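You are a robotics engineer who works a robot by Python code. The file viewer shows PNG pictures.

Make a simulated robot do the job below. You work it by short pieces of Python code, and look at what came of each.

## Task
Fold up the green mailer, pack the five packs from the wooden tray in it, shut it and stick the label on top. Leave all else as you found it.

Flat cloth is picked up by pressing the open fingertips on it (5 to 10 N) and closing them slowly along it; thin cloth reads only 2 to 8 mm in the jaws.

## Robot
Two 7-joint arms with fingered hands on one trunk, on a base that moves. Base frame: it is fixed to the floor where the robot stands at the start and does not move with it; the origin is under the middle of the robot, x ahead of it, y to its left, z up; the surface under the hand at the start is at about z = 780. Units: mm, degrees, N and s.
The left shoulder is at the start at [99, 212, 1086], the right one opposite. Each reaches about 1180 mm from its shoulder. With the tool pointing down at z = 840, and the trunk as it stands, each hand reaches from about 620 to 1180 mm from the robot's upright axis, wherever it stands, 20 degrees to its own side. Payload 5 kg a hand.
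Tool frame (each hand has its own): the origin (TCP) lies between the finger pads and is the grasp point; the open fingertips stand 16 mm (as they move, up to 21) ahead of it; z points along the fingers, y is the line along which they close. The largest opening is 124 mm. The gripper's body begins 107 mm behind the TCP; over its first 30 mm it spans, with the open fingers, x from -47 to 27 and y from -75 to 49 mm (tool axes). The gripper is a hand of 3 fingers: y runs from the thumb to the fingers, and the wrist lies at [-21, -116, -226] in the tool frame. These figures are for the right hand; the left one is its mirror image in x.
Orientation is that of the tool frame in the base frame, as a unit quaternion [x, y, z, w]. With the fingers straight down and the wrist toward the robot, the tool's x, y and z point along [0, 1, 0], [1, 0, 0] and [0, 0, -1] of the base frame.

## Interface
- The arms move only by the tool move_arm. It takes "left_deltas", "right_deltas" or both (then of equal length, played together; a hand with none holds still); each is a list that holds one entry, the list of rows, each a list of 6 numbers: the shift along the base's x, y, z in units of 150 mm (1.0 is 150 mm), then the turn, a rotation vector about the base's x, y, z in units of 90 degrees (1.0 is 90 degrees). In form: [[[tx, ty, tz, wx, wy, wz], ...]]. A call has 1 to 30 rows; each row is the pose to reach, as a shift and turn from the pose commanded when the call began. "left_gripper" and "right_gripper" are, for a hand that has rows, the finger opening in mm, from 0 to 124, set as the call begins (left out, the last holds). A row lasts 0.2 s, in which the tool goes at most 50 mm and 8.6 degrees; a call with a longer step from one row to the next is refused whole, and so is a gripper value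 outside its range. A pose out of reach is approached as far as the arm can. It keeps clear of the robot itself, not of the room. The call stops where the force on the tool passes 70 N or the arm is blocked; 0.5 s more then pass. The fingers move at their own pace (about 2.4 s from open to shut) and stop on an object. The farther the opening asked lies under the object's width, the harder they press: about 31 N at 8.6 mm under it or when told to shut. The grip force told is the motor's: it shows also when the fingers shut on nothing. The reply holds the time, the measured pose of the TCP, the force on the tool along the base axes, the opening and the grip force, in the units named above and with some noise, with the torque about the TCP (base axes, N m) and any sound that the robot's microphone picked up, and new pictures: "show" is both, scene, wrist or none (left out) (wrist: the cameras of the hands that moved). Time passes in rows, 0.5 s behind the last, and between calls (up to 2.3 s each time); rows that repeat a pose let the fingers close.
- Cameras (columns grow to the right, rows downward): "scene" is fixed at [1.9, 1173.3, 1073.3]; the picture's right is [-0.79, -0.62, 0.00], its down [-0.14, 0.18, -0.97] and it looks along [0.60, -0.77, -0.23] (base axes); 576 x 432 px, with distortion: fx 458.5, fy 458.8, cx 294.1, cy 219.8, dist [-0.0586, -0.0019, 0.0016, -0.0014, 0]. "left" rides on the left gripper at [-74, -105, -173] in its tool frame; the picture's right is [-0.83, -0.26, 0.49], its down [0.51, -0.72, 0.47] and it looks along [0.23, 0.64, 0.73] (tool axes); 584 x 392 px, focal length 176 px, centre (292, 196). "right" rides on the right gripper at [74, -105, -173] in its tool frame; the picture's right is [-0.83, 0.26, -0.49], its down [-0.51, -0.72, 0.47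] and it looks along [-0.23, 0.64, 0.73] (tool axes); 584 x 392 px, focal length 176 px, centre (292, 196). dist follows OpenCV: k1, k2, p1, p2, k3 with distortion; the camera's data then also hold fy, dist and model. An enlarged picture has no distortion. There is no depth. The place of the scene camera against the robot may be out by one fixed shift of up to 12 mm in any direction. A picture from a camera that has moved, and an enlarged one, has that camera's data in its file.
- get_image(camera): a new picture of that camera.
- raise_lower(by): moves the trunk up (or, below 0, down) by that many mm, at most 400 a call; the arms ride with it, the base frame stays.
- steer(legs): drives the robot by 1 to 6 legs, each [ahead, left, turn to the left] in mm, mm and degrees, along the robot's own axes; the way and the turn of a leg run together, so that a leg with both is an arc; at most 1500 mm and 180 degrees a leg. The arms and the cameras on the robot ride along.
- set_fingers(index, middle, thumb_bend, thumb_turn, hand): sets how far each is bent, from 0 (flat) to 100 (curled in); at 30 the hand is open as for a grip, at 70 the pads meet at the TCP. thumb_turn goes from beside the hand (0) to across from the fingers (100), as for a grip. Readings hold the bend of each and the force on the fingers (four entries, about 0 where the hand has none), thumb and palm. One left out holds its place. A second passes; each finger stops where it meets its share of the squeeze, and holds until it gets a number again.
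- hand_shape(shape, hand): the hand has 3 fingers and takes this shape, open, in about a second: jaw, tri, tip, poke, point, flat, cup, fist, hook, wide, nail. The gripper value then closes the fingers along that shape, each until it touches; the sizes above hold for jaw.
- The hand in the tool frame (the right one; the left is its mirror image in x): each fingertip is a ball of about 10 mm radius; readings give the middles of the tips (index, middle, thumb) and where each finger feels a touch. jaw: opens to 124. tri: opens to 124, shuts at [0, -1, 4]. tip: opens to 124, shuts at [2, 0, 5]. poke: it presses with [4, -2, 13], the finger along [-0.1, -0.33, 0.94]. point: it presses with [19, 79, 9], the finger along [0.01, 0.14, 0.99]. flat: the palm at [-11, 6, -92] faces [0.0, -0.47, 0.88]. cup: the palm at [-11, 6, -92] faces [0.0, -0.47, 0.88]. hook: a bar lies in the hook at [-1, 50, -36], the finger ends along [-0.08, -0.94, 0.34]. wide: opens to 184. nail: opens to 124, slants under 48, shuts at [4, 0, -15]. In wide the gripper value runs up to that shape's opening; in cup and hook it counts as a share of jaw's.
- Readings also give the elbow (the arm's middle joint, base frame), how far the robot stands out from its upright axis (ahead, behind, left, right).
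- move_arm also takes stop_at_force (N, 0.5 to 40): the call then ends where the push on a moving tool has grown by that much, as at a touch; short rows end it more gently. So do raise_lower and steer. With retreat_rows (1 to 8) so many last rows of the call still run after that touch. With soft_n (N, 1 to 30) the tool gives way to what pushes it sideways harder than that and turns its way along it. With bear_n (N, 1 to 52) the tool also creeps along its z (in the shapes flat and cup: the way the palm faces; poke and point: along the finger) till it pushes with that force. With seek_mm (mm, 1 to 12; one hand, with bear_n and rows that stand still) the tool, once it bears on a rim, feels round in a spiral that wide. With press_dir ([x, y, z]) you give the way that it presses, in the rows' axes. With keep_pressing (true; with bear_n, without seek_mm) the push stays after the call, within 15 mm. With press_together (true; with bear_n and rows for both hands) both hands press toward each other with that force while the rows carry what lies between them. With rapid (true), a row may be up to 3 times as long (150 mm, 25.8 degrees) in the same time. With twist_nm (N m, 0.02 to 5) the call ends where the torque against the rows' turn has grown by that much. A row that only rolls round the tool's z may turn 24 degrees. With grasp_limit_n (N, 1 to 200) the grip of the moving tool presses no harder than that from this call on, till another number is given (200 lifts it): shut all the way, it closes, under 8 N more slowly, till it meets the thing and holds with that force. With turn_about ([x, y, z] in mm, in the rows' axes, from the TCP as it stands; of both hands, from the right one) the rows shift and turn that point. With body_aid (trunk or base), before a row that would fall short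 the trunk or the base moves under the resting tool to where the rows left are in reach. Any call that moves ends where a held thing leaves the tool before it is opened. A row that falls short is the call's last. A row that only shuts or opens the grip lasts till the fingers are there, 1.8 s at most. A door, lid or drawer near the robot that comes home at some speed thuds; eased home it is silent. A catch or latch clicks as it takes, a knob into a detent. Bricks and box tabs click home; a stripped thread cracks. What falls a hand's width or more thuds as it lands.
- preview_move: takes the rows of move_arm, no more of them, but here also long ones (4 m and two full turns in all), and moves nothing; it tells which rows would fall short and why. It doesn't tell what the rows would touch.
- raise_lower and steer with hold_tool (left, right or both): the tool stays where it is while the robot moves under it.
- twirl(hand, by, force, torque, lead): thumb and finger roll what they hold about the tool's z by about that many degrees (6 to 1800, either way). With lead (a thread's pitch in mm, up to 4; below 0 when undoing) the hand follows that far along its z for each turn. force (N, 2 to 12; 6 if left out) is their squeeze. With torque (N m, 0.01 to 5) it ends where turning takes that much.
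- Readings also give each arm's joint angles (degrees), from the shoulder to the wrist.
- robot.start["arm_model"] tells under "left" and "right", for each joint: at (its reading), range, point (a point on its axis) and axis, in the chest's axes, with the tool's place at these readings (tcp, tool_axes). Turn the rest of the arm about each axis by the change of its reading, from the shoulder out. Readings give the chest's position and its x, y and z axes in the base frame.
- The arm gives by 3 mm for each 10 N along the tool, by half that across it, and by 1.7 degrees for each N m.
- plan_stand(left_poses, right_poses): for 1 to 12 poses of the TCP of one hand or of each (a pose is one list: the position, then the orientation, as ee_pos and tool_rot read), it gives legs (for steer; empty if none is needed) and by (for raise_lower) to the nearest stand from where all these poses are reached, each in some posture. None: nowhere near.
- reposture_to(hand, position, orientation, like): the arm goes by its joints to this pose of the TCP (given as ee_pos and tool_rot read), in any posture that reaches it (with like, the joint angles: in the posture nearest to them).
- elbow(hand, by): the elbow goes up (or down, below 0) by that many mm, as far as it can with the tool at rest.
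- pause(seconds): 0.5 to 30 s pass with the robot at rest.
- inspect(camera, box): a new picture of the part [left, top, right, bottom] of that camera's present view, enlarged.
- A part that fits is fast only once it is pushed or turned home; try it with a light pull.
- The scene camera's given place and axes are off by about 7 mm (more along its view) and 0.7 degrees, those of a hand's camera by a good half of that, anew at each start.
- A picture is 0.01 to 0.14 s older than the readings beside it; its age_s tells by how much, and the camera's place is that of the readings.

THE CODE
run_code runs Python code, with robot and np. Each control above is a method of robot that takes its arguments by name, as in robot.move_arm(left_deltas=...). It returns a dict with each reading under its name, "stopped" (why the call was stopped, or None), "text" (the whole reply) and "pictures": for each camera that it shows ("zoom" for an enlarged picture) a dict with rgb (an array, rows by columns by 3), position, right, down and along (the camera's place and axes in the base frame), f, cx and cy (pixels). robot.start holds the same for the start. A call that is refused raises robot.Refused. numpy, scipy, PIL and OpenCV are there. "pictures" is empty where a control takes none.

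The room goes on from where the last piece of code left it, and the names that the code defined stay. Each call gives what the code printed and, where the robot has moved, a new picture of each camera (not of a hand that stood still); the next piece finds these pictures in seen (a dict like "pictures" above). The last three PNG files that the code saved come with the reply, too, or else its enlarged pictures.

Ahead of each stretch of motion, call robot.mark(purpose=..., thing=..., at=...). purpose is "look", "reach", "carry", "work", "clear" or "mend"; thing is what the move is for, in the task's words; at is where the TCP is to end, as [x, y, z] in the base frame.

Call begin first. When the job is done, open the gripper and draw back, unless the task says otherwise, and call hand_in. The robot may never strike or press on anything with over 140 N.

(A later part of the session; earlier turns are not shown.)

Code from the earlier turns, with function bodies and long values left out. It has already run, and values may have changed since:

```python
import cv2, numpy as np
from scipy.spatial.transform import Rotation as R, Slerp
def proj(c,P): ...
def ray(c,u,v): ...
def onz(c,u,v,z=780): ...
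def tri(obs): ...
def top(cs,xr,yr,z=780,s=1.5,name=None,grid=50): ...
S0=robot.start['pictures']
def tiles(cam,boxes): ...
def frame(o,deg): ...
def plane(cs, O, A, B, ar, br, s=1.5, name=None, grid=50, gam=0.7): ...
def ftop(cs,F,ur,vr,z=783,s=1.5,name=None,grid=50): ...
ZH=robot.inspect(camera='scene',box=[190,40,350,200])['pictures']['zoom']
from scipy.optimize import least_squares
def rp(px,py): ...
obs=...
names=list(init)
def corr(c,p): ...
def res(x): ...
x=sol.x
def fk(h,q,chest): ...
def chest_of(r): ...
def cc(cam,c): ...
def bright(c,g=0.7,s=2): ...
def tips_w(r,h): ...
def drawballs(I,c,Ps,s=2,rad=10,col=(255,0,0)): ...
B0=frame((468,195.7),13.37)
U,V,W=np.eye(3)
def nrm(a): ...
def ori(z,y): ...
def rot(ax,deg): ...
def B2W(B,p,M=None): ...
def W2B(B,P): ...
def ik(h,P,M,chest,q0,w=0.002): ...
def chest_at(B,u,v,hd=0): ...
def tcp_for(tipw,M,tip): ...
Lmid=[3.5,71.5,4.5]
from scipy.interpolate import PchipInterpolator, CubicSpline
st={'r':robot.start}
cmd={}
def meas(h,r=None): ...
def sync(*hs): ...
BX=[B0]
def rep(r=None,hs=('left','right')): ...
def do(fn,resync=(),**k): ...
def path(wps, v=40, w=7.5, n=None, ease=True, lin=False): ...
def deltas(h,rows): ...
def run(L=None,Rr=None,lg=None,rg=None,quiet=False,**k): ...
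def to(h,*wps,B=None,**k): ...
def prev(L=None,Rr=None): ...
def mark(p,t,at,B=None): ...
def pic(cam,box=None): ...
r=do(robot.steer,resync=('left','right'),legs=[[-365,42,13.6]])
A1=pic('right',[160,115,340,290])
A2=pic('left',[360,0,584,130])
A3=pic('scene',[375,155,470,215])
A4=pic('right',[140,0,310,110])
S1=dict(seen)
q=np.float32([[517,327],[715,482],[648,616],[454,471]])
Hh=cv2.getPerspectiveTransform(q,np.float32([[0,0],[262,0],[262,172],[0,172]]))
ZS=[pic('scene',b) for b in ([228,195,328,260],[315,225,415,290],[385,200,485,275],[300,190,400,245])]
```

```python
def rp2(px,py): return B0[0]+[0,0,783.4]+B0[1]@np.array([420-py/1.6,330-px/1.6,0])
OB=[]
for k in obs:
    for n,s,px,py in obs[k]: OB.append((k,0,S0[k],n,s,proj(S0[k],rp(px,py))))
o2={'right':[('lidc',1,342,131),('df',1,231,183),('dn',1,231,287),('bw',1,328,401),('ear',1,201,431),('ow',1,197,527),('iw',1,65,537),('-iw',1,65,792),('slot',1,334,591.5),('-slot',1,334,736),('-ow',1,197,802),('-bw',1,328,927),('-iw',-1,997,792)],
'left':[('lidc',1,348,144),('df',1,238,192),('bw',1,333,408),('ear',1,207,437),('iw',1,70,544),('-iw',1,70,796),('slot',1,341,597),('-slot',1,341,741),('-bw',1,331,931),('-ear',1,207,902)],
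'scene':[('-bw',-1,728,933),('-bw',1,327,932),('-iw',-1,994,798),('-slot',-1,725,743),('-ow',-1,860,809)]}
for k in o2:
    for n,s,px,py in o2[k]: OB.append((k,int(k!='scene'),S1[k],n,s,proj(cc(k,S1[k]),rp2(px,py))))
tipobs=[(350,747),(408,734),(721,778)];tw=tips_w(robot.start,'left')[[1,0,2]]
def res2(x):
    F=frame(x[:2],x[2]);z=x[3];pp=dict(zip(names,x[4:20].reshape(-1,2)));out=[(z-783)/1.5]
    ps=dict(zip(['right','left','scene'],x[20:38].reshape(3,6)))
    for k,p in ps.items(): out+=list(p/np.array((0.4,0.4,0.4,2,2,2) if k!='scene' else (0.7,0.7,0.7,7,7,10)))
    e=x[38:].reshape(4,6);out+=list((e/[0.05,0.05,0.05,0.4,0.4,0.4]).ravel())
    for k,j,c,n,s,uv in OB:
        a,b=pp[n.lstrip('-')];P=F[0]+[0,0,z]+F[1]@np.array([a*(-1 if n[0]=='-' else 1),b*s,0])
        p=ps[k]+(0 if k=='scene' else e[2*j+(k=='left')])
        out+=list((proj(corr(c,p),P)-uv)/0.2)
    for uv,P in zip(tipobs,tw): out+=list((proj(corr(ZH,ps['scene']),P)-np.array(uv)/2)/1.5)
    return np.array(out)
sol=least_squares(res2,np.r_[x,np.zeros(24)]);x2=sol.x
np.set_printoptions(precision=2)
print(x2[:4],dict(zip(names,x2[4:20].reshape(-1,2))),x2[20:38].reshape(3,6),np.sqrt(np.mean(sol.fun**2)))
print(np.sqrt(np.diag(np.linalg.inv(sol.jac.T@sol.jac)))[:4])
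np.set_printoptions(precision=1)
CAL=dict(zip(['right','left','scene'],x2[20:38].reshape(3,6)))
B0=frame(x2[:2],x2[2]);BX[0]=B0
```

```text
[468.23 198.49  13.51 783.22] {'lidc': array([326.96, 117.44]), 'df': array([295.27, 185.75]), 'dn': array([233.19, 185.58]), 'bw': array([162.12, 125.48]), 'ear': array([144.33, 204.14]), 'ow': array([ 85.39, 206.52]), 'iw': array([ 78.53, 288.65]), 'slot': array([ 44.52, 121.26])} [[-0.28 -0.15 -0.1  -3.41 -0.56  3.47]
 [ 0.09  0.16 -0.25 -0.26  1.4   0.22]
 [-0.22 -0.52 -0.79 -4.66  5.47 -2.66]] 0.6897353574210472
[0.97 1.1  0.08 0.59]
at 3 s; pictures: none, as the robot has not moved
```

```python
M_def=ori(-W,U);M_R=ori(-W,V)
Rrows=to('right',([-100,-5,120],rot(W,60)@M_def),([-62,-30,36],M_R))
M_up=rot(V,-15)@ori([0,-1,-0.15],[0,0,-1])
pL=tcp_for([97,230,40],M_up,Lmid)
Mh=Slerp([0,1],R.from_matrix([M_def,M_up]))(0.6).as_matrix()
Lrows=to('left',([-90,400,170],Mh),(pL,M_up))
print(len(Rrows),len(Lrows),pL)
prev(Lrows,Rrows)
for p,M in Lrows: print(W2B(B0,p),W2B(B0,p+M@[3,85,0]),W2B(B0,p+M@[21,-116,-226]))
```

```text
14 16 [ 81.9 223.8 109.9]
every row is in reach
left fingertips at the last pose, as now bent (base frame): [[521.0, 449.0, 824.0], [498.0, 442.0, 817.0], [481.0, 419.0, 959.0]]
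right fingertips at the last pose, as now bent (base frame): [[389.0, 222.0, 813.0], [413.0, 229.0, 812.0], [431.0, 85.0, 815.0]]
[-323.9  603.1  174.9] [-239.1  609.2  172. ] [-433.6  629.5  403.4]
[-294.3  579.4  174.7] [-210.5  591.4  165.8] [-392.   617.6  407. ]
[-264.9  555.3  174.5] [-183.1  572.6  159.1] [-351.4  606.4  408.7]
[-235.8  530.7  174.1] [-156.6  552.7  152. ] [-312.   595.7  408.5]
[-206.9  505.9  173.5] [-131.1  531.5  144.5] [-273.9  585.3  406.3]
[-178.2  480.7  172.9] [-106.6  509.2  136.9] [-237.4  575.   402.2]
[-149.7  455.2  172.1] [-82.8 485.6 129.3] [-202.4  564.6  396.2]
[-121.5  429.3  171.2] [-59.9 460.7 121.7] [-169.3  553.8  388.4]
[-93.4 403.2 170.1] [-37.5 434.6 114.2] [-137.9  542.4  379. ]
[-64.7 375.9 167.4] [-14.5 406.4 105.8] [-107.6  528.5  367.1]
[-36.6 348.3 161.1] [  7.8 377.1  94.4] [-79.4 513.2 350.7]
[ -9.3 320.7 152.1] [ 29.3 347.   80.9] [-53.4 496.9 330.9]
[ 17.4 293.2 141.1] [ 50.1 316.2  66.1] [-29.3 479.5 308.7]
[ 43.5 265.5 129. ] [ 70.6 284.8  50.7] [ -7.1 460.8 284.8]
[ 69.2 237.8 116.3] [ 90.7 252.8  35.4] [ 13.5 440.7 260.1]
[ 81.9 223.8 109.9] [100.8 236.5  27.9] [ 23.3 430.1 247.6]
at 3 s; pictures: scene
```

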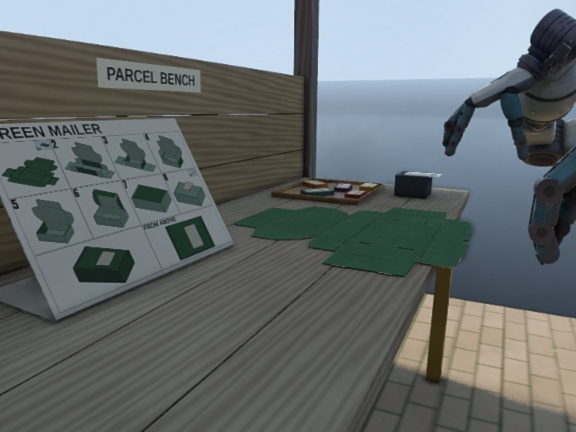

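```python
mark('reach','green mailer',[-62,-30,36])
r=run(Lrows,Rrows,rg=70)
print(r['right_fingertips'],r['right_bend'],r['chest position'])
```

```text
t 6.4 stopped None []
  left tcp [ 80.7 223.8 110.3] err [-1.2  0.   0.4] 0.2 F [-0.3 -0.8 -0.5] gap 123.9 grip 0.0 ff [0.0, 0.0, 0.0, 0.0, 0.0, 0.0]
    tips [[108.9, 229.8, 44.0], [83.6, 229.6, 36.6], [61.8, 211.9, 178.6]] q [-46.2, 134.9, 67.7, 65.3, 148.6, -57.8, 82.3] elb [-397.  530.  339.]
  right tcp [-62.6 -30.2  37.3] err [-0.6 -0.2  1.3] 0.3 F [-0.  -0.1 -0.8] gap 68.8 grip 0.0 ff [0.0, 0.0, 0.0, 0.0, 0.0, 0.1]
    tips [[-70.3, 14.4, 32.3], [-46.0, 14.0, 32.3], [-62.2, -76.5, 33.4]] q [102.2, 31.0, -57.9, 86.5, 92.5, -79.0, -42.5] elb [-359. -430.  150.]
[[7.6, 44.6, 4.9], [-16.7, 44.2, 5.0], [-0.3, -46.3, 3.9]] [48.0, 47.0, 48.0, 100.0] [-284.9, 19.0, 1097.6]
at 6 s; pictures: scene, right, left
```

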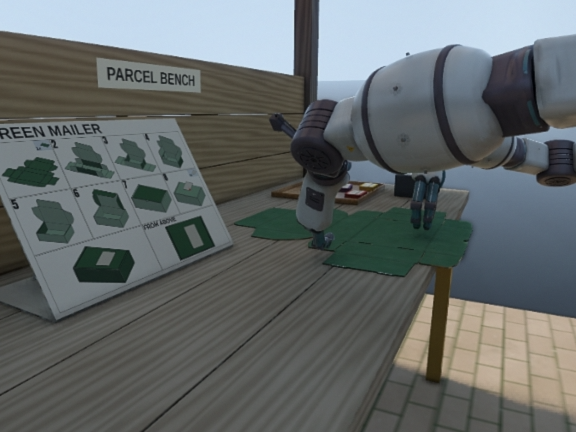

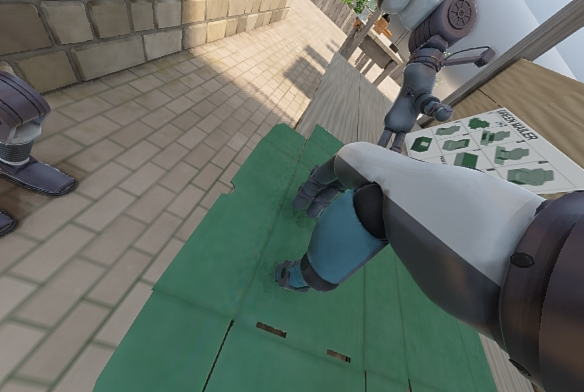

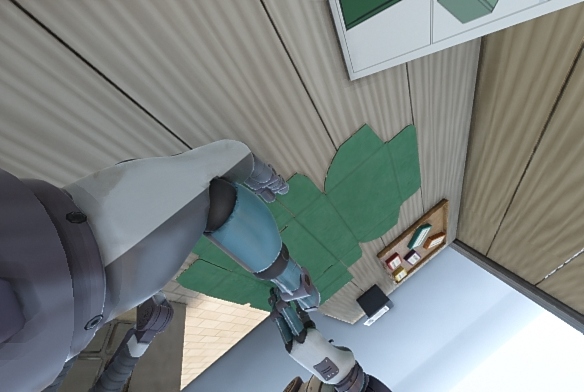

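```python
mark('reach','green mailer',[-62,-30,16])
r=run(None,to('right',([-62,-30,10],M_R),v=4,ease=False),stop_at_force=4)
print(r['text'][:300])
r=do(robot.pause,seconds=0.5);rep(r,('right',))
```

```text
t 8.2 stopped stopped in row 7 (right hand): the force on the tool changed by as much as was asked; the commanded pose now lies on the row's line, as far along as the tool got []
  left tcp [ 81.3 224.4 110.5] err [-0.7  0.6  0.6] 0.2 F [-0.4  0.3 -1.4] gap 123.9 grip 0.0 ff [0.1, 0.0, 0.0, 0.0, 0.0, 0.0]
    tips [[109.6, 230.5, 44.2], [84.3, 230.2, 36.8], [62.3, 212.4, 178.7]] q [-46.2, 134.8, 67.6, 65.5, 148.5, -57.6, 82.4] elb [-397.  530.  339.]
  right tcp [-61.9 -30.1  19.2] err [0. 0. 0.] 0.0 F [-0.2 -0.1  0.5] gap 68.8 grip 0.2 ff [0.0, 0.4, 0.1, 0.0, 0.0, 0.0]
    tips [[-69.6, 14.5, 14.4], [-47.1, 14.8, 14.1], [-61.5, -76.4, 15.2]] q [100.8, 31.0, -58.0, 86.2, 91.7, -78.1, -43.4] elb [-365. -432.  139.]
time_s: 8.2
left_ee_pos: [494.8, 435.7, 891.0]
left_tool_rot: [-0.002, 0.756, -0.631, 0.175]
left_force: [-0.5, 0.2, -1.4]
left_wrist_torque: [0.01, 0.03, -0.02]
left_finger_gap: 123.9
left_finger_force: 0.0
left_shape: jaw
left_bend: [30.0, 30.0, 30.0, 97.0]
left_finger forces: [0.1, 0.0, 0.0, 0.0,
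t 8.8 stopped None []
  right tcp [-61.9 -30.1  19.2] err [0. 0. 0.] 0.1 F [-0.2  0.1  0.6] gap 68.8 grip 0.1 ff [0.0, 0.5, 0.1, 0.0, 0.0, 0.0]
    tips [[-69.6, 14.5, 14.3], [-47.1, 14.8, 14.0], [-61.5, -76.4, 15.3]] q [100.8, 31.0, -58.0, 86.2, 91.7, -78.1, -43.4] elb [-366. -432.  139.]
at 9 s; pictures: scene, right
```

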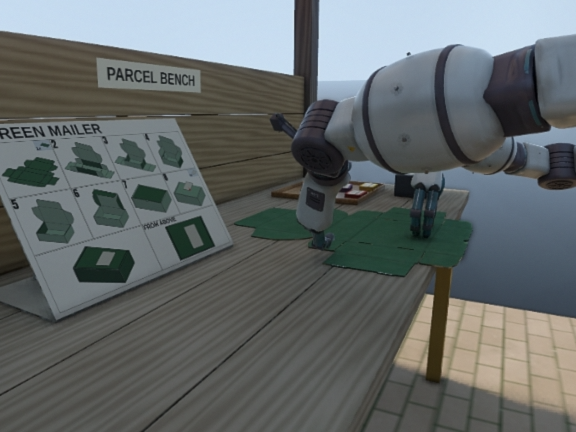

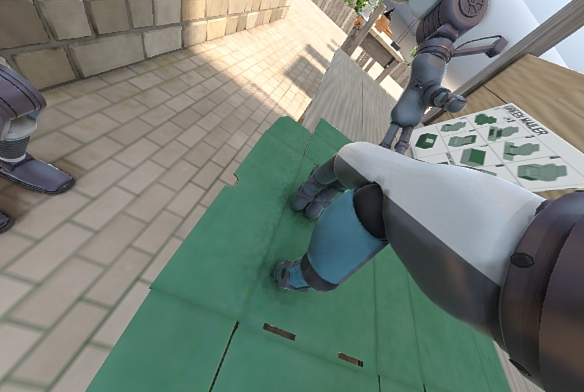

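```python
mark('work','green mailer',[-147,-30,16])
r=run(None,to('right',([-62,-30,16.2],M_R),n=2)+[B2W(B0,[-62,-30,16.2],M_R)])
r=run(None,to('right',([-147,-30,16.2],M_R),v=12))
```

```text
t 9.4 stopped None []
  left tcp [ 81.2 223.3 111.7] err [-0.7 -0.5  1.8] 0.2 F [-0.8 -0.4 -0.7] gap 123.9 grip 0.0 ff [0.0, 0.0, 0.0, 0.0, 0.0, 0.0]
    tips [[109.6, 229.4, 45.4], [84.2, 229.1, 38.0], [62.2, 211.3, 179.9]] q [-46.2, 134.8, 67.6, 65.5, 148.5, -57.5, 82.4] elb [-397.  530.  339.]
  right tcp [-61.6 -29.7  18.9] err [0.4 0.3 2.7] 0.1 F [-1.6 -0.3  4.6] gap 68.8 grip 0.0 ff [0.9, 2.5, 0.0, 0.1, 1.3, 0.0]
    tips [[-69.3, 14.9, 14.2], [-46.7, 14.2, 14.6], [-61.2, -76.0, 14.9]] q [100.9, 30.7, -58.0, 85.7, 91.9, -78.4, -43.5] elb [-367. -427.  137.]
t 11.6 stopped None []
  left tcp [ 81.5 223.3 111.5] err [-0.4 -0.5  1.6] 0.2 F [-0.7  0.6 -0.4] gap 123.9 grip 0.0 ff [0.0, 0.0, 0.1, 0.0, 0.1, 0.0]
    tips [[109.9, 229.4, 45.2], [84.5, 229.1, 37.8], [62.6, 211.3, 179.7]] q [-46.1, 134.7, 67.6, 65.5, 148.5, -57.6, 82.4] elb [-397.  530.  339.]
  right tcp [-147.5  -27.9   17.9] err [-0.5  2.1  1.7] 0.3 F [ 2.6 -0.3  5.7] gap 69.6 grip 0.2 ff [0.1, 5.7, 0.0, 0.0, 0.1, 0.0]
    tips [[-155.2, 16.7, 13.2], [-133.1, 17.1, 13.0], [-147.3, -74.2, 13.8]] q [97.1, 37.0, -57.8, 101.4, 90.3, -75.9, -34.6] elb [-400. -475.  125.]
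at 12 s; pictures: scene, right
```

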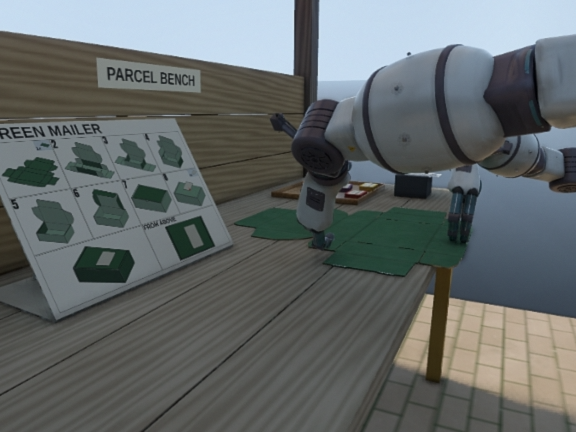

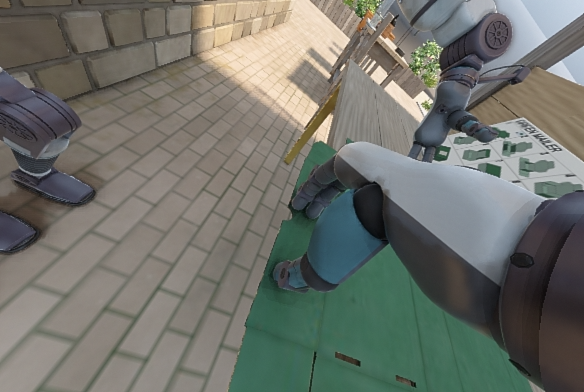

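```python
print(st['r']['text'])
a=pic('scene',[420,195,490,275]);I=bright(a);drawballs(I,a,tips_w(st['r'],'right'));I.save('h1.png')
a=pic('scene',[228,190,480,290]);bright(a).save('h2.png')
a=pic('left',[170,110,430,320]);ftop([a],B0,(-200,420),(-330,330),z=783.3,s=1.6,name='tl.png')
```

```text
time_s: 11.6
left_ee_pos: [495.3, 434.7, 892.0]
left_tool_rot: [-0.002, 0.756, -0.631, 0.175]
left_force: [-0.8, 0.4, -0.4]
left_wrist_torque: [0.01, 0.0, -0.02]
left_finger_gap: 123.9
left_finger_force: 0.0
left_shape: jaw
left_bend: [30.0, 30.0, 30.0, 97.0]
left_finger forces: [0.0, 0.0, 0.1, 0.0, 0.1, 0.0]
left_fingertips: [[-10.0, 71.5, 4.5], [16.4, 72.0, 4.9], [0.4, -71.8, 1.5]]
left_joint angles: [-46.1, 134.7, 67.6, 65.5, 148.5, -57.6, 82.4]
left_elbow: [-42.0, 620.9, 1119.8]
right_ee_pos: [331.3, 136.9, 798.4]
right_tool_rot: [-0.117, 0.993, 0.002, 0.001]
right_force: [2.6, 0.3, 5.7]
right_wrist_torque: [0.25, -0.1, -0.12]
right_finger_gap: 69.6
right_finger_force: 0.2
right_shape: jaw
right_bend: [48.0, 48.0, 48.0, 100.0]
right_finger forces: [0.1, 5.7, 0.0, 0.0, 0.1, 0.0]
right_fingertips: [[7.7, 44.6, 4.8], [-14.4, 45.0, 5.1], [-0.3, -46.3, 3.9]]
right_touch: [-, [-19.8, 43.0, 15.4], -]
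right_joint angles: [97.1, 37.0, -57.8, 101.4, 90.3, -75.9, -34.6]
right_elbow: [190.4, -357.0, 905.8]
right joints allow a turn about the tool's z of: [180.0, -150.0]
trunk travel left (down, up): [-274.0, 289.0]
robot x, y, heading: [-363.4, 0.0, 13.5]
stands out: [988.0, 298.0, 616.0, 570.0]
chest position: [-284.9, 19.0, 1097.1]
chest axes: [[0.7846, 0.1887, -0.5906], [-0.2338, 0.9723, 0.0], [0.5742, 0.1381, 0.807]]
at 12 s; pictures: h1.png, h2.png, tl.png
```

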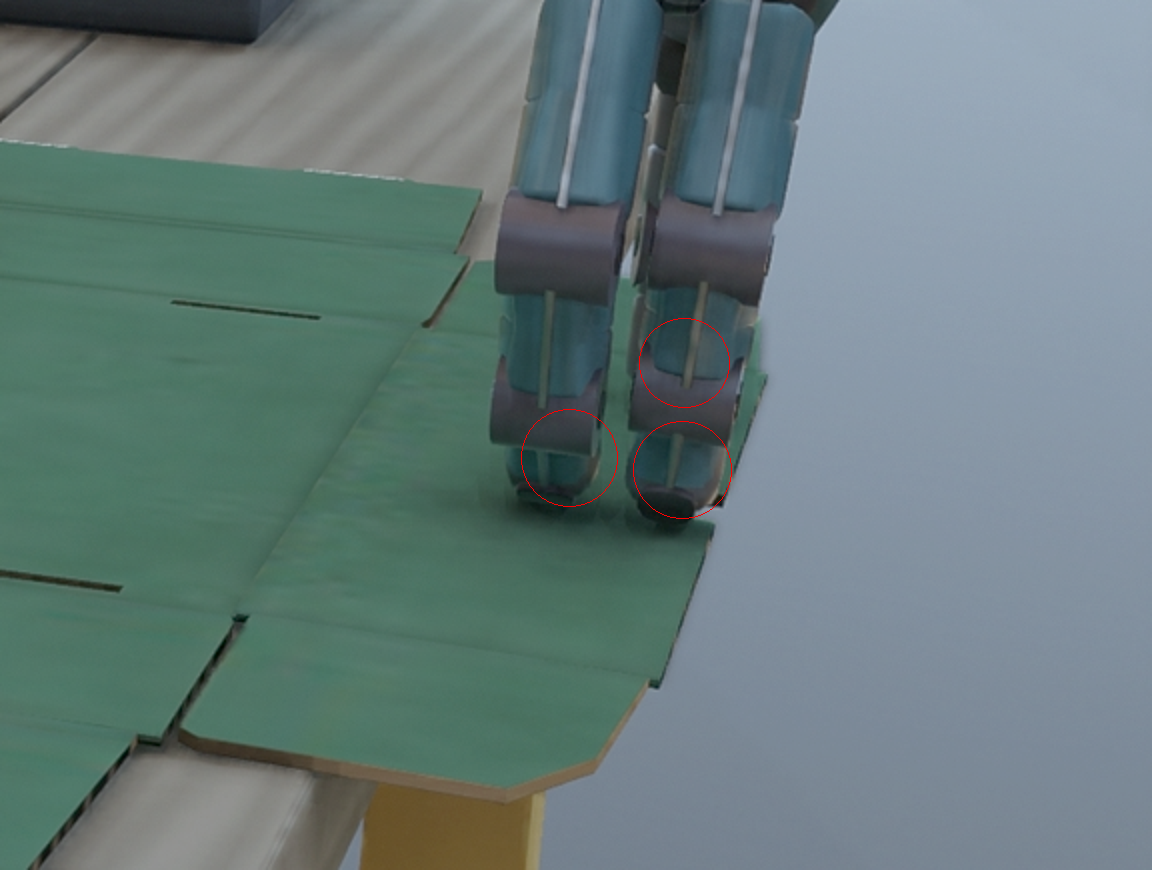

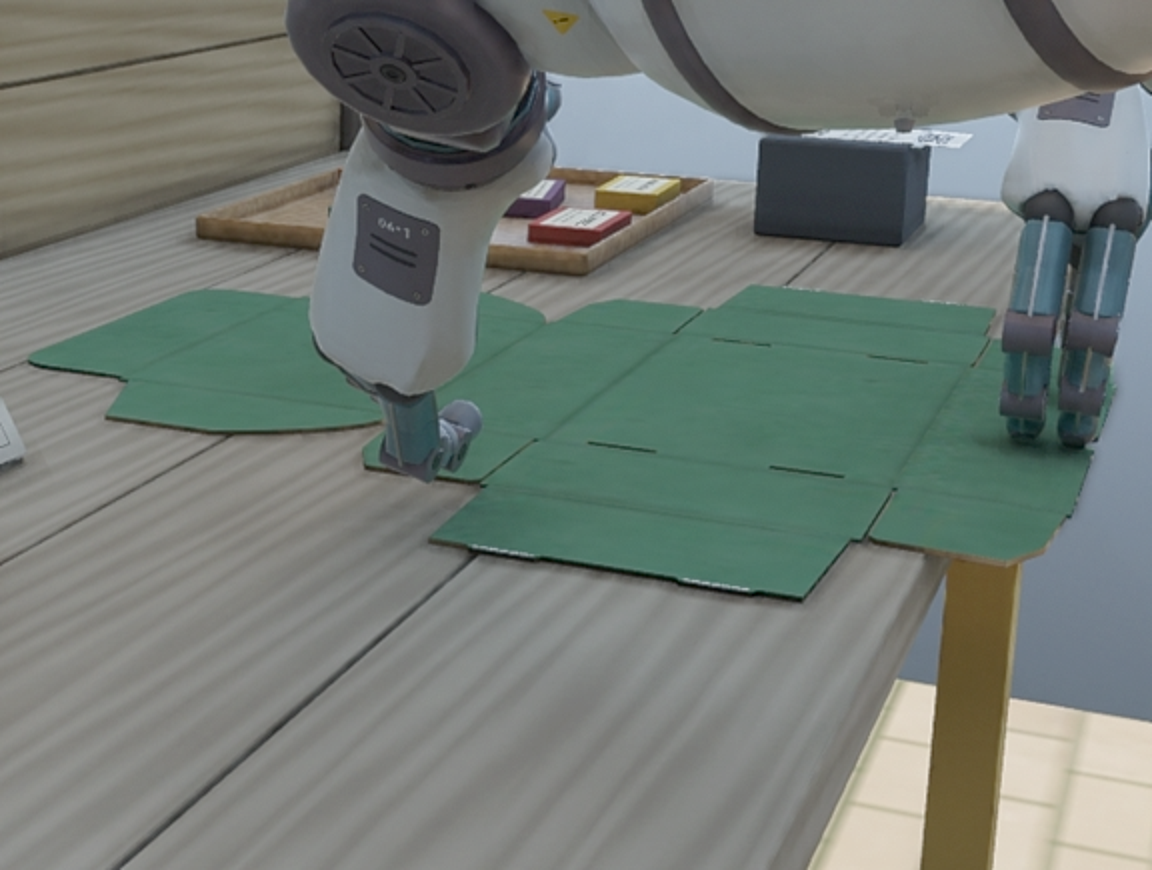

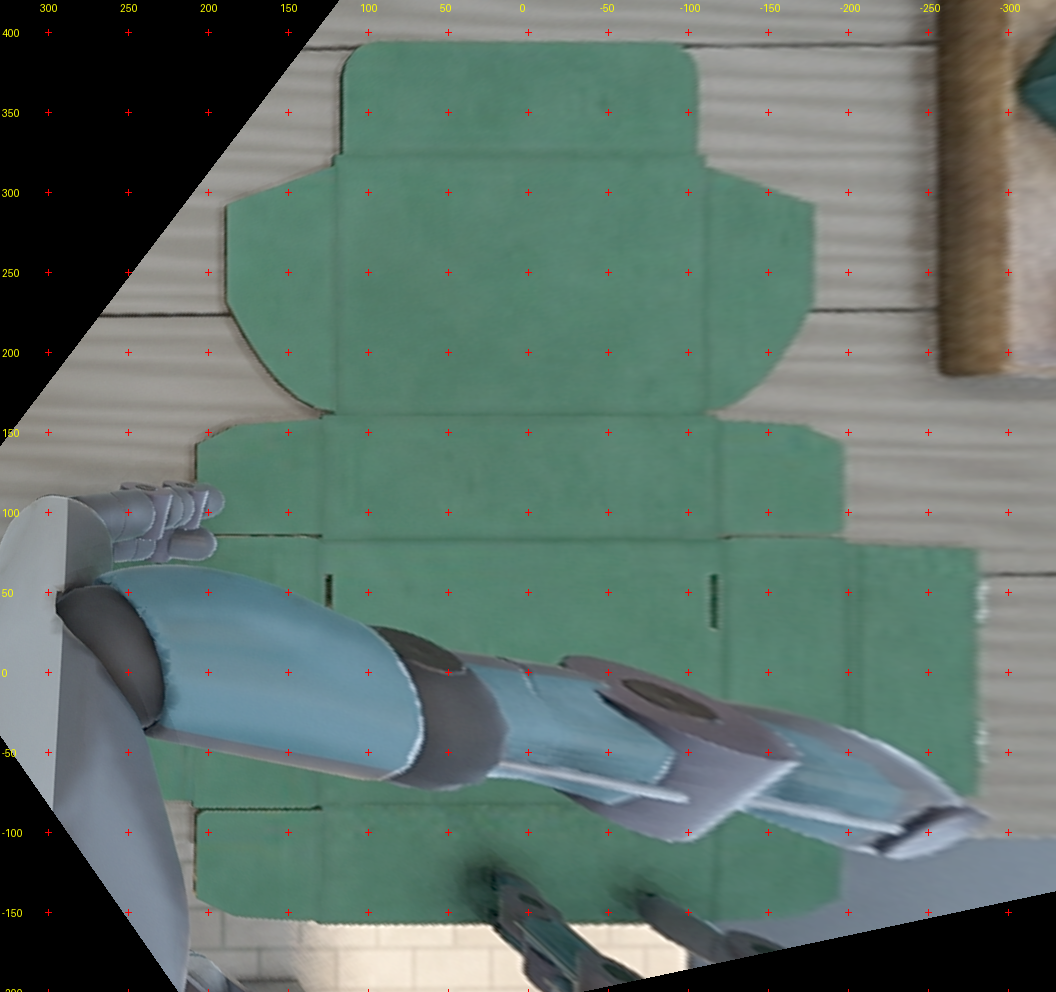

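```python
M_P=rot(U,10)@M_R
print(M_P)
mark('mend','green mailer',[-50,-70,50])
r=run(None,to('right',([-135,-36,42],rot(U,3)@M_R),([-50,-70,50],M_P),v=30),quiet=True)
r=do(robot.hand_shape,shape='point',hand='right');rep(r,('right',));print(r['right_fingertips'],r['right_bend'])
```

```text
[[-1.   0.   0. ]
 [ 0.   1.   0.2]
 [ 0.   0.2 -1. ]]
t 14.9 stopped None []
  right tcp [-50.4 -70.1  49. ] err [-0.4 -0.1 -1. ] 0.3 F [ 0.3 -0.9  0. ] gap 118.7 grip 0.0 ff [0.0, 0.0, 0.0, 0.0, 0.1, 0.0]
    tips [[-69.5, 7.6, 64.2], [-36.7, -90.3, 110.1], [-74.7, -36.6, 88.1]] q [98.2, 34.4, -51.5, 84.2, 100.0, -77.5, -50.5] elb [-388. -460.  134.]
[[19.0, 79.1, -1.9], [-13.8, -9.7, -63.6], [24.2, 39.6, -32.9]] [28.0, 96.0, 100.0, 66.0]
at 15 s; pictures: scene, right
```

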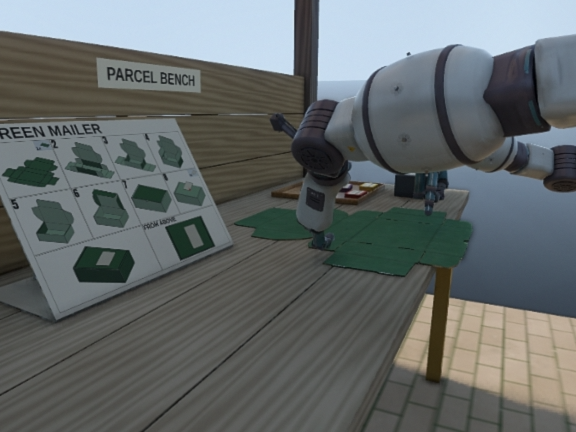

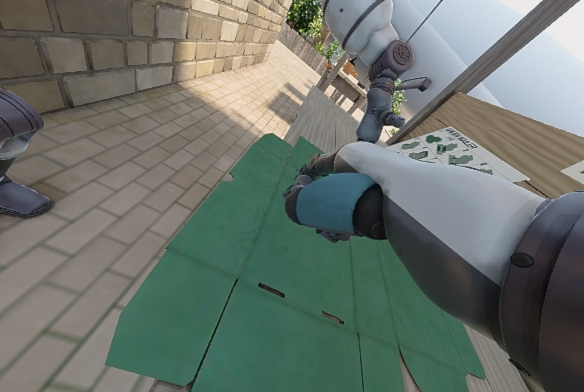

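```python
Rtip=np.array([19,79.1,-1.9])
def RT(tip,M): return (tcp_for(tip,M,Rtip),M)
mark('work','green mailer',RT([-98,0,10],M_P)[0])
r=run(None,to('right',RT([-68,0,18],M_P),v=25)+[B2W(B0,*RT([-68,0,w],M_P)) for w in (14,10.5,10.5)])
r=run(None,to('right',RT([-98,0,10.5],M_P),v=10))
print([l for l in r['text'].split('\n') if 'touch' in l])
a=pic('left',[170,110,430,320]);ftop([a],B0,(-200,420),(-330,330),z=783.3,s=1.2,name='tl.png')
```

```text
t 16.2 stopped None []
  left tcp [ 82.2 224.1 110.1] err [0.3 0.3 0.2] 0.3 F [-0.  -0.5  0.6] gap 123.9 grip 0.0 ff [0.0, 0.0, 0.0, 0.0, 0.0, 0.0]
    tips [[110.7, 230.2, 43.9], [85.3, 229.9, 36.4], [63.2, 212.0, 178.3]] q [-46.3, 134.8, 67.6, 65.4, 148.5, -57.5, 82.4] elb [-397.  530.  339.]
  right tcp [-49.2 -77.8  -4.3] err [-0.2 -0.2  0.8] 0.2 F [ 0.7 -0.6  4.3] gap 0.0 grip 0.0 ff [3.6, 0.0, 0.0, 0.1, 0.0, 0.0]
    tips [[-68.5, 0.2, 9.7], [-35.2, -99.0, 62.1], [-72.4, -47.5, 34.7]] q [94.8, 34.7, -52.1, 82.6, 99.6, -75.0, -54.6] elb [-396. -462.  110.]
t 17.7 stopped None []
  left tcp [ 82.1 224.3 110.1] err [0.2 0.5 0.2] 0.2 F [ 0.5 -0.  -0.6] gap 123.9 grip 0.2 ff [0.1, 0.0, 0.0, 0.0, 0.0, 0.1]
    tips [[110.5, 230.4, 43.8], [85.2, 230.1, 36.4], [63.2, 212.3, 178.3]] q [-46.3, 134.8, 67.6, 65.4, 148.5, -57.5, 82.4] elb [-397.  530.  339.]
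  right tcp [-79.2 -76.5  -2.8] err [-0.2  1.1  2.3] 0.4 F [1.2 0.7 4.3] gap 119.0 grip 0.0 ff [4.8, 0.0, 0.1, 0.1, 0.0, 0.0]
    tips [[-98.3, -0.4, 11.0], [-65.2, -98.1, 63.5], [-102.3, -46.3, 36.4]] q [92.6, 37.2, -51.5, 88.4, 99.1, -73.7, -51.6] elb [-414. -479.  107.]
['right_touch: [[19.3, 75.9, 6.4], -, -]']
at 18 s; pictures: scene, right, tl.png
```

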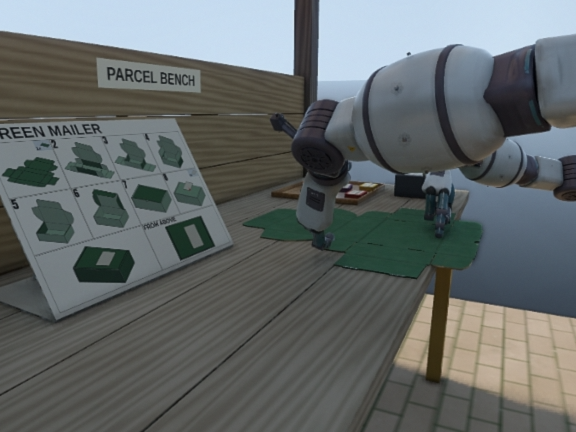

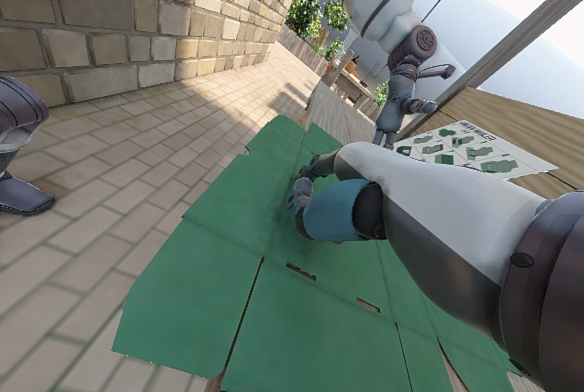

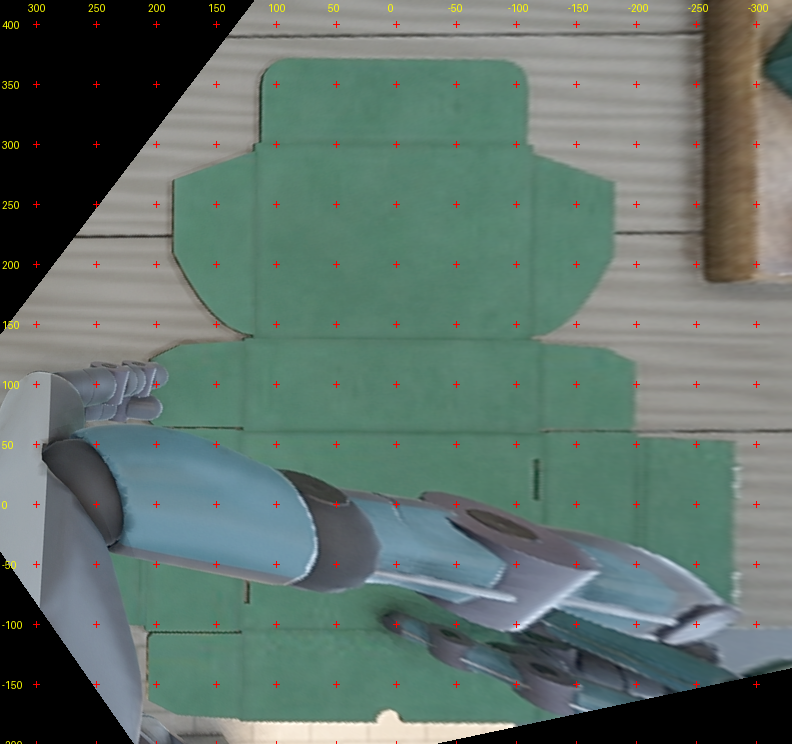

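```python
mark('work','green mailer',RT([-123,0,9],M_P)[0])
r=run(None,to('right',RT([-100,0,9],M_P),RT([-123,0,9],M_P),v=6,lin=True))
print([l for l in r['text'].split('\n') if 'touch' in l])
a=pic('left',[170,110,430,320]);ftop([a],B0,(-220,400),(-330,330),z=783.3,s=1.2,name='tl.png')
```

```text
t 19.3 stopped None []
  left tcp [ 82.1 224.4 110.1] err [0.2 0.6 0.2] 0.2 F [ 0.3 -0.5  0.7] gap 123.9 grip 0.0 ff [0.0, 0.0, 0.0, 0.0, 0.1, 0.0]
    tips [[110.4, 230.5, 43.8], [85.1, 230.2, 36.4], [63.1, 212.4, 178.3]] q [-46.3, 134.8, 67.6, 65.4, 148.5, -57.5, 82.4] elb [-397.  530.  339.]
  right tcp [-103.5  -78.1   -4.9] err [ 0.5 -0.5  1.7] 0.7 F [2.1 1.2 5.3] gap 0.3 grip 0.0 ff [5.2, 0.0, 0.0, 0.0, 0.0, 0.0]
    tips [[-122.4, -1.9, 9.4], [-89.5, -99.9, 61.3], [-126.5, -48.0, 34.5]] q [90.8, 39.2, -50.9, 93.2, 98.7, -72.6, -49.4] elb [-427. -489.   96.]
['right_touch: [[19.1, 77.3, 6.8], -, -]']
at 19 s; pictures: scene, right, tl.png
```

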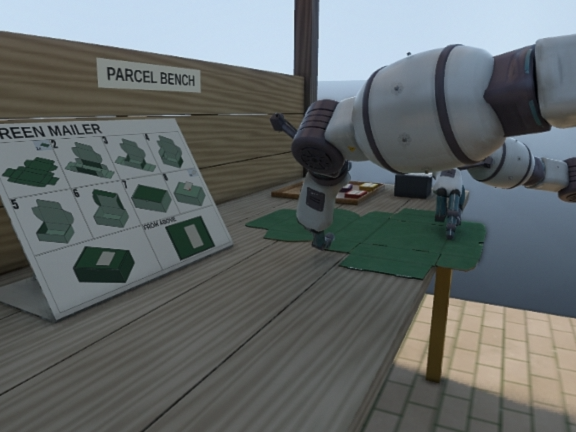

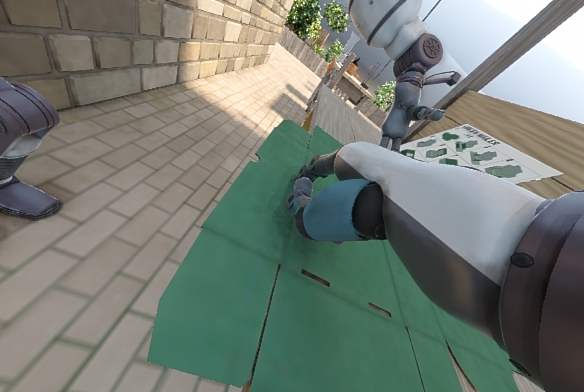

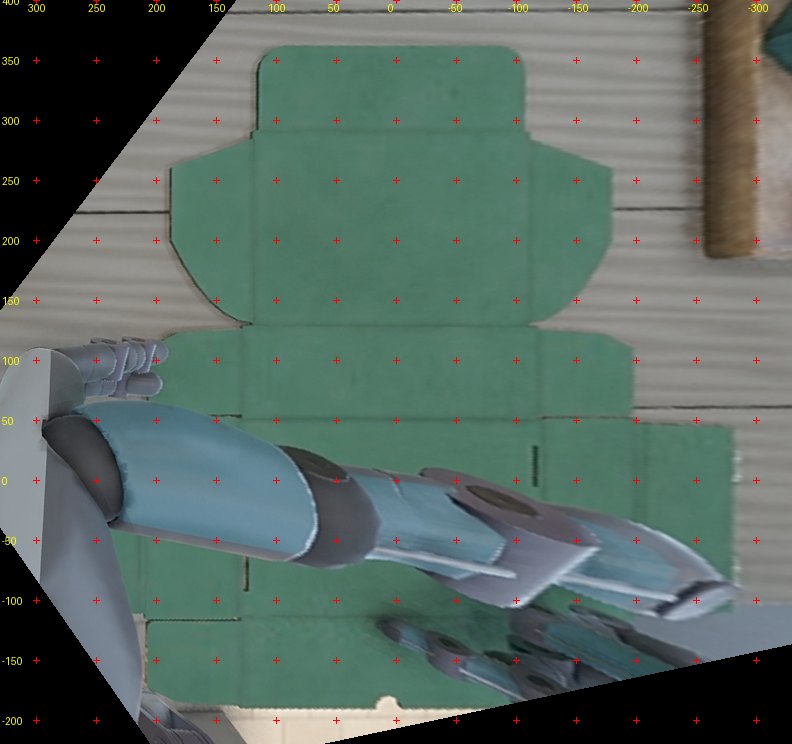

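```python
M_pin=ori([np.cos(np.radians(30)),np.sin(np.radians(30)),0],W)
def sl(A,B,t): return Slerp([0,1],R.from_matrix([A,B]))(t).as_matrix()
p0=W2B(B0,cmd['right'][0])
wa=[(p0+[-5,0,25],sl(M_P,M_pin,0.04)),([-215,-85,60],sl(M_P,M_pin,0.45))]
wb=[([-245,-62,15],sl(M_P,M_pin,0.9)),([-215,-45,1.5],M_pin),([-171,-18,1.5],M_pin)]
rows=to('right',*(wa+wb));prev(None,rows)
for p,M in rows: print(W2B(B0,p),W2B(B0,p+M@[0,-35,4]),W2B(B0,p+M@[0,35,4]),W2B(B0,p+M@[-21,-116,-226]))
```

```text
every row is in reach
right fingertips at the last pose, as now bent (base frame): [[293.0, 155.0, 859.0], [265.0, 83.0, 772.0], [266.0, 135.0, 818.0]]
[-107.   -77.6   12.3] [-107.6 -111.     1.1] [-106.3  -42.5   15.6] [ -93.5 -238.1  209.8]
[-120.   -78.3   29.7] [-122.  -110.4   15.5] [-117.3  -43.8   36.4] [-127.3 -256.6  211.8]
[-140.1  -80.3   41.3] [-143.2 -110.9   24. ] [-135.7  -46.8   51.2] [-168.7 -273.6  205. ]
[-163.8  -82.9   50. ] [-167.8 -111.4   29.7] [-157.9  -50.8   63.3] [-213.5 -287.9  193. ]
[-187.1  -85.    56. ] [-191.7 -111.2   33. ] [-180.   -54.7   72.6] [-257.3 -298.5  176.3]
[-206.1  -85.8   59.3] [-211.1 -109.4   33.7] [-198.1  -57.7   79. ] [-296.  -304.2  155.1]
[-217.3  -84.4   59.8] [-222.2 -105.3   31.9] [-208.7  -58.8   82.5] [-325.7 -304.2  129.9]
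[-225.4  -81.8   56.7] [-230.   -99.7   26.7] [-216.6  -59.1   82.1] [-350.9 -299.4  100.1]
[-232.7  -78.6   50.5] [-236.6  -93.3   18.7] [-223.9  -58.9   78.3] [-373.6 -290.5   66.6]
[-238.7  -74.9   42. ] [-241.7  -86.3    8.8] [-230.3  -58.4   72. ] [-393.  -277.5   30.9]
[-242.9  -70.6   32.4] [-244.8  -78.8   -1.9] [-235.3  -57.6   64.2] [-408.5 -260.7   -5.7]
[-245.1  -66.    22.4] [-245.5  -70.8  -12.4] [-238.5  -56.4   55.7] [-419.6 -240.3  -41.8]
[-243.7  -60.7   12.9] [-242.5  -62.2  -22.2] [-238.4  -54.6   47.2] [-424.7 -216.4  -76.3]
[-219.2  -47.4    1.8] [-216.   -45.8  -33.2] [-215.5  -44.8   36.8] [-404.  -182.  -110.8]
[-187.2  -28.1    1.5] [-183.8  -26.1  -33.5] [-183.8  -26.1   36.5] [-372.5 -159.3 -114.5]
[-171.   -18.     1.5] [-167.5  -16.   -33.5] [-167.5  -16.    36.5] [-356.2 -149.2 -114.5]
at 19 s; pictures: scene
```

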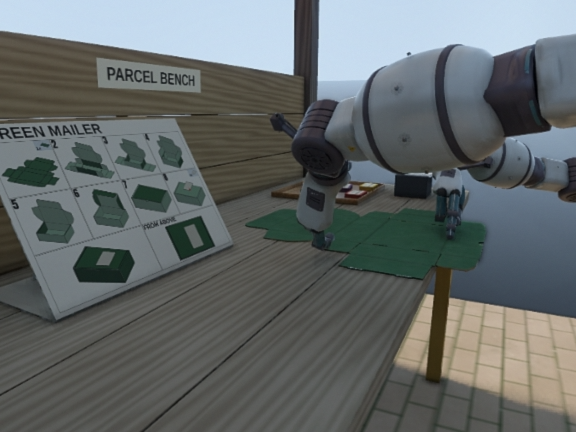

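```python
mark('reach','green mailer front wall',[-171,-18,1.5])
wa=[(p0+[-5,0,25],sl(M_P,M_pin,0.04)),([-232,-80,55],sl(M_P,M_pin,0.55))]
r=run(None,to('right',*wa),quiet=True)
r=do(robot.hand_shape,shape='jaw',hand='right')
wb=[([-250,-62,15],sl(M_P,M_pin,0.9)),([-215,-45,1.5],M_pin),([-171,-18,1.5],M_pin)]
r=run(None,to('right',*wb,v=30),rg=36)
a=pic('scene',[400,190,540,300]);bright(a).save('h1.png')
```

```text
t 25.9 stopped None []
  left tcp [ 82.1 224.1 110.2] err [0.2 0.3 0.3] 0.3 F [ 0.2 -0.3  0.4] gap 123.9 grip 0.0 ff [0.1, 0.0, 0.0, 0.1, 0.1, 0.0]
    tips [[110.6, 230.3, 44.0], [85.3, 230.0, 36.5], [63.0, 212.0, 178.4]] q [-46.3, 134.8, 67.6, 65.4, 148.5, -57.5, 82.4] elb [-397.  530.  339.]
  right tcp [-172.2  -17.     1.4] err [-1.2  1.  -0.1] 0.4 F [ 0.4  0.2 -0.2] gap 37.7 grip 0.1 ff [0.0, 0.0, 0.0, 0.0, 0.0, 0.1]
    tips [[-172.5, -8.1, 29.1], [-159.4, -28.8, 28.2], [-169.8, -15.2, -27.4]] q [27.9, -1.0, -6.9, 110.2, 141.1, -33.0, -132.7] elb [-790. -199. -174.]
at 26 s; pictures: scene, right, h1.png
```

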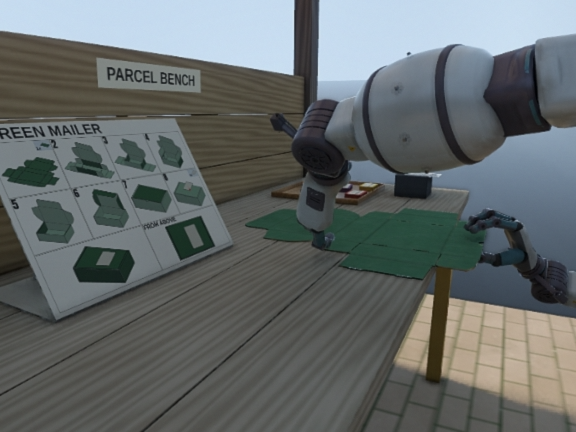

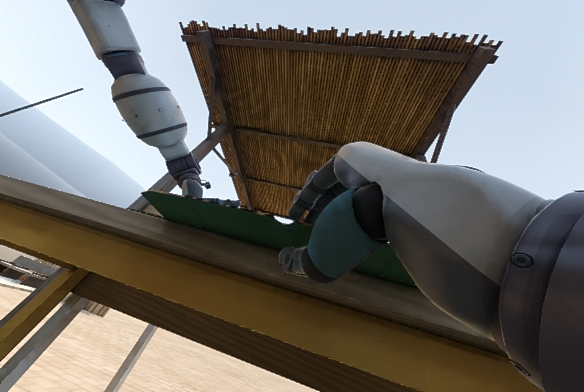

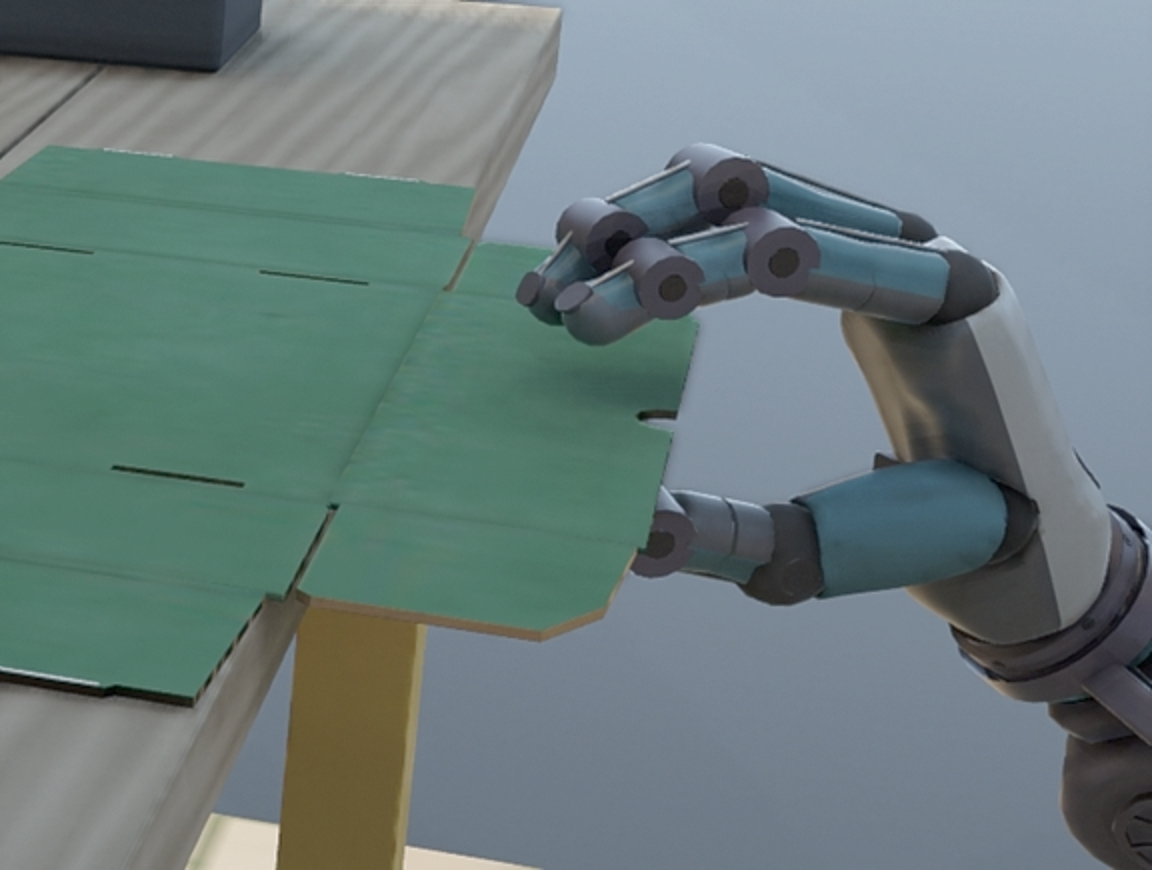

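```python
mark('work','green mailer',[-224,-18,1.5])
r=run(None,[cmd['right']],rg=0,grasp_limit_n=12,quiet=True);rep(r,('right',))
r=run(None,to('right',([-224,-18,1.5],M_pin),v=15))
a=pic('left',[170,110,430,320]);ftop([a],B0,(-260,360),(-330,330),z=783.3,s=1.2,name='tl.png')
a=pic('scene',[240,190,540,300]);bright(a).save('h1.png')
```

```text
t 28.2 stopped None []
  right tcp [-172.2  -17.     1.1] err [-1.2  1.  -0.4] 0.5 F [ 0.2 -0.5  1.2] gap 0.0 grip 12.3 ff [5.6, 1.6, 0.1, 0.0, 5.6, 0.0]
    tips [[-172.0, -7.4, 7.8], [-159.4, -28.7, 10.9], [-169.7, -15.4, -10.9]] q [27.9, -1.0, -6.8, 110.2, 141.1, -33.0, -132.7] elb [-790. -199. -174.]
t 28.9 stopped stopped in row 1 (right hand): the arm was blocked (arm near the robot's body); the commanded pose is now the measured one []
  left tcp [ 82.2 224.2 110. ] err [0.3 0.4 0.1] 0.3 F [ 0.2 -0.1  0.4] gap 123.9 grip 0.1 ff [0.1, 0.0, 0.0, 0.1, 0.0, 0.0]
    tips [[110.7, 230.4, 43.8], [85.4, 230.1, 36.3], [63.2, 212.0, 178.2]] q [-46.3, 134.8, 67.6, 65.4, 148.5, -57.5, 82.4] elb [-397.  530.  339.]
  right tcp [-172.4  -17.1    1.4] err [0. 0. 0.] 0.0 F [-0.6 -0.6  1.9] gap 0.0 grip 12.1 ff [8.8, 3.8, 0.0, 0.1, 10.9, 0.0]
    tips [[-172.4, -7.2, 7.1], [-161.6, -27.8, 9.9], [-170.1, -15.7, -10.7]] q [27.9, -1.0, -6.8, 110.2, 141.0, -33.1, -132.6] elb [-792. -200. -172.]
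at 29 s; pictures: scene, right, tl.png, h1.png
```

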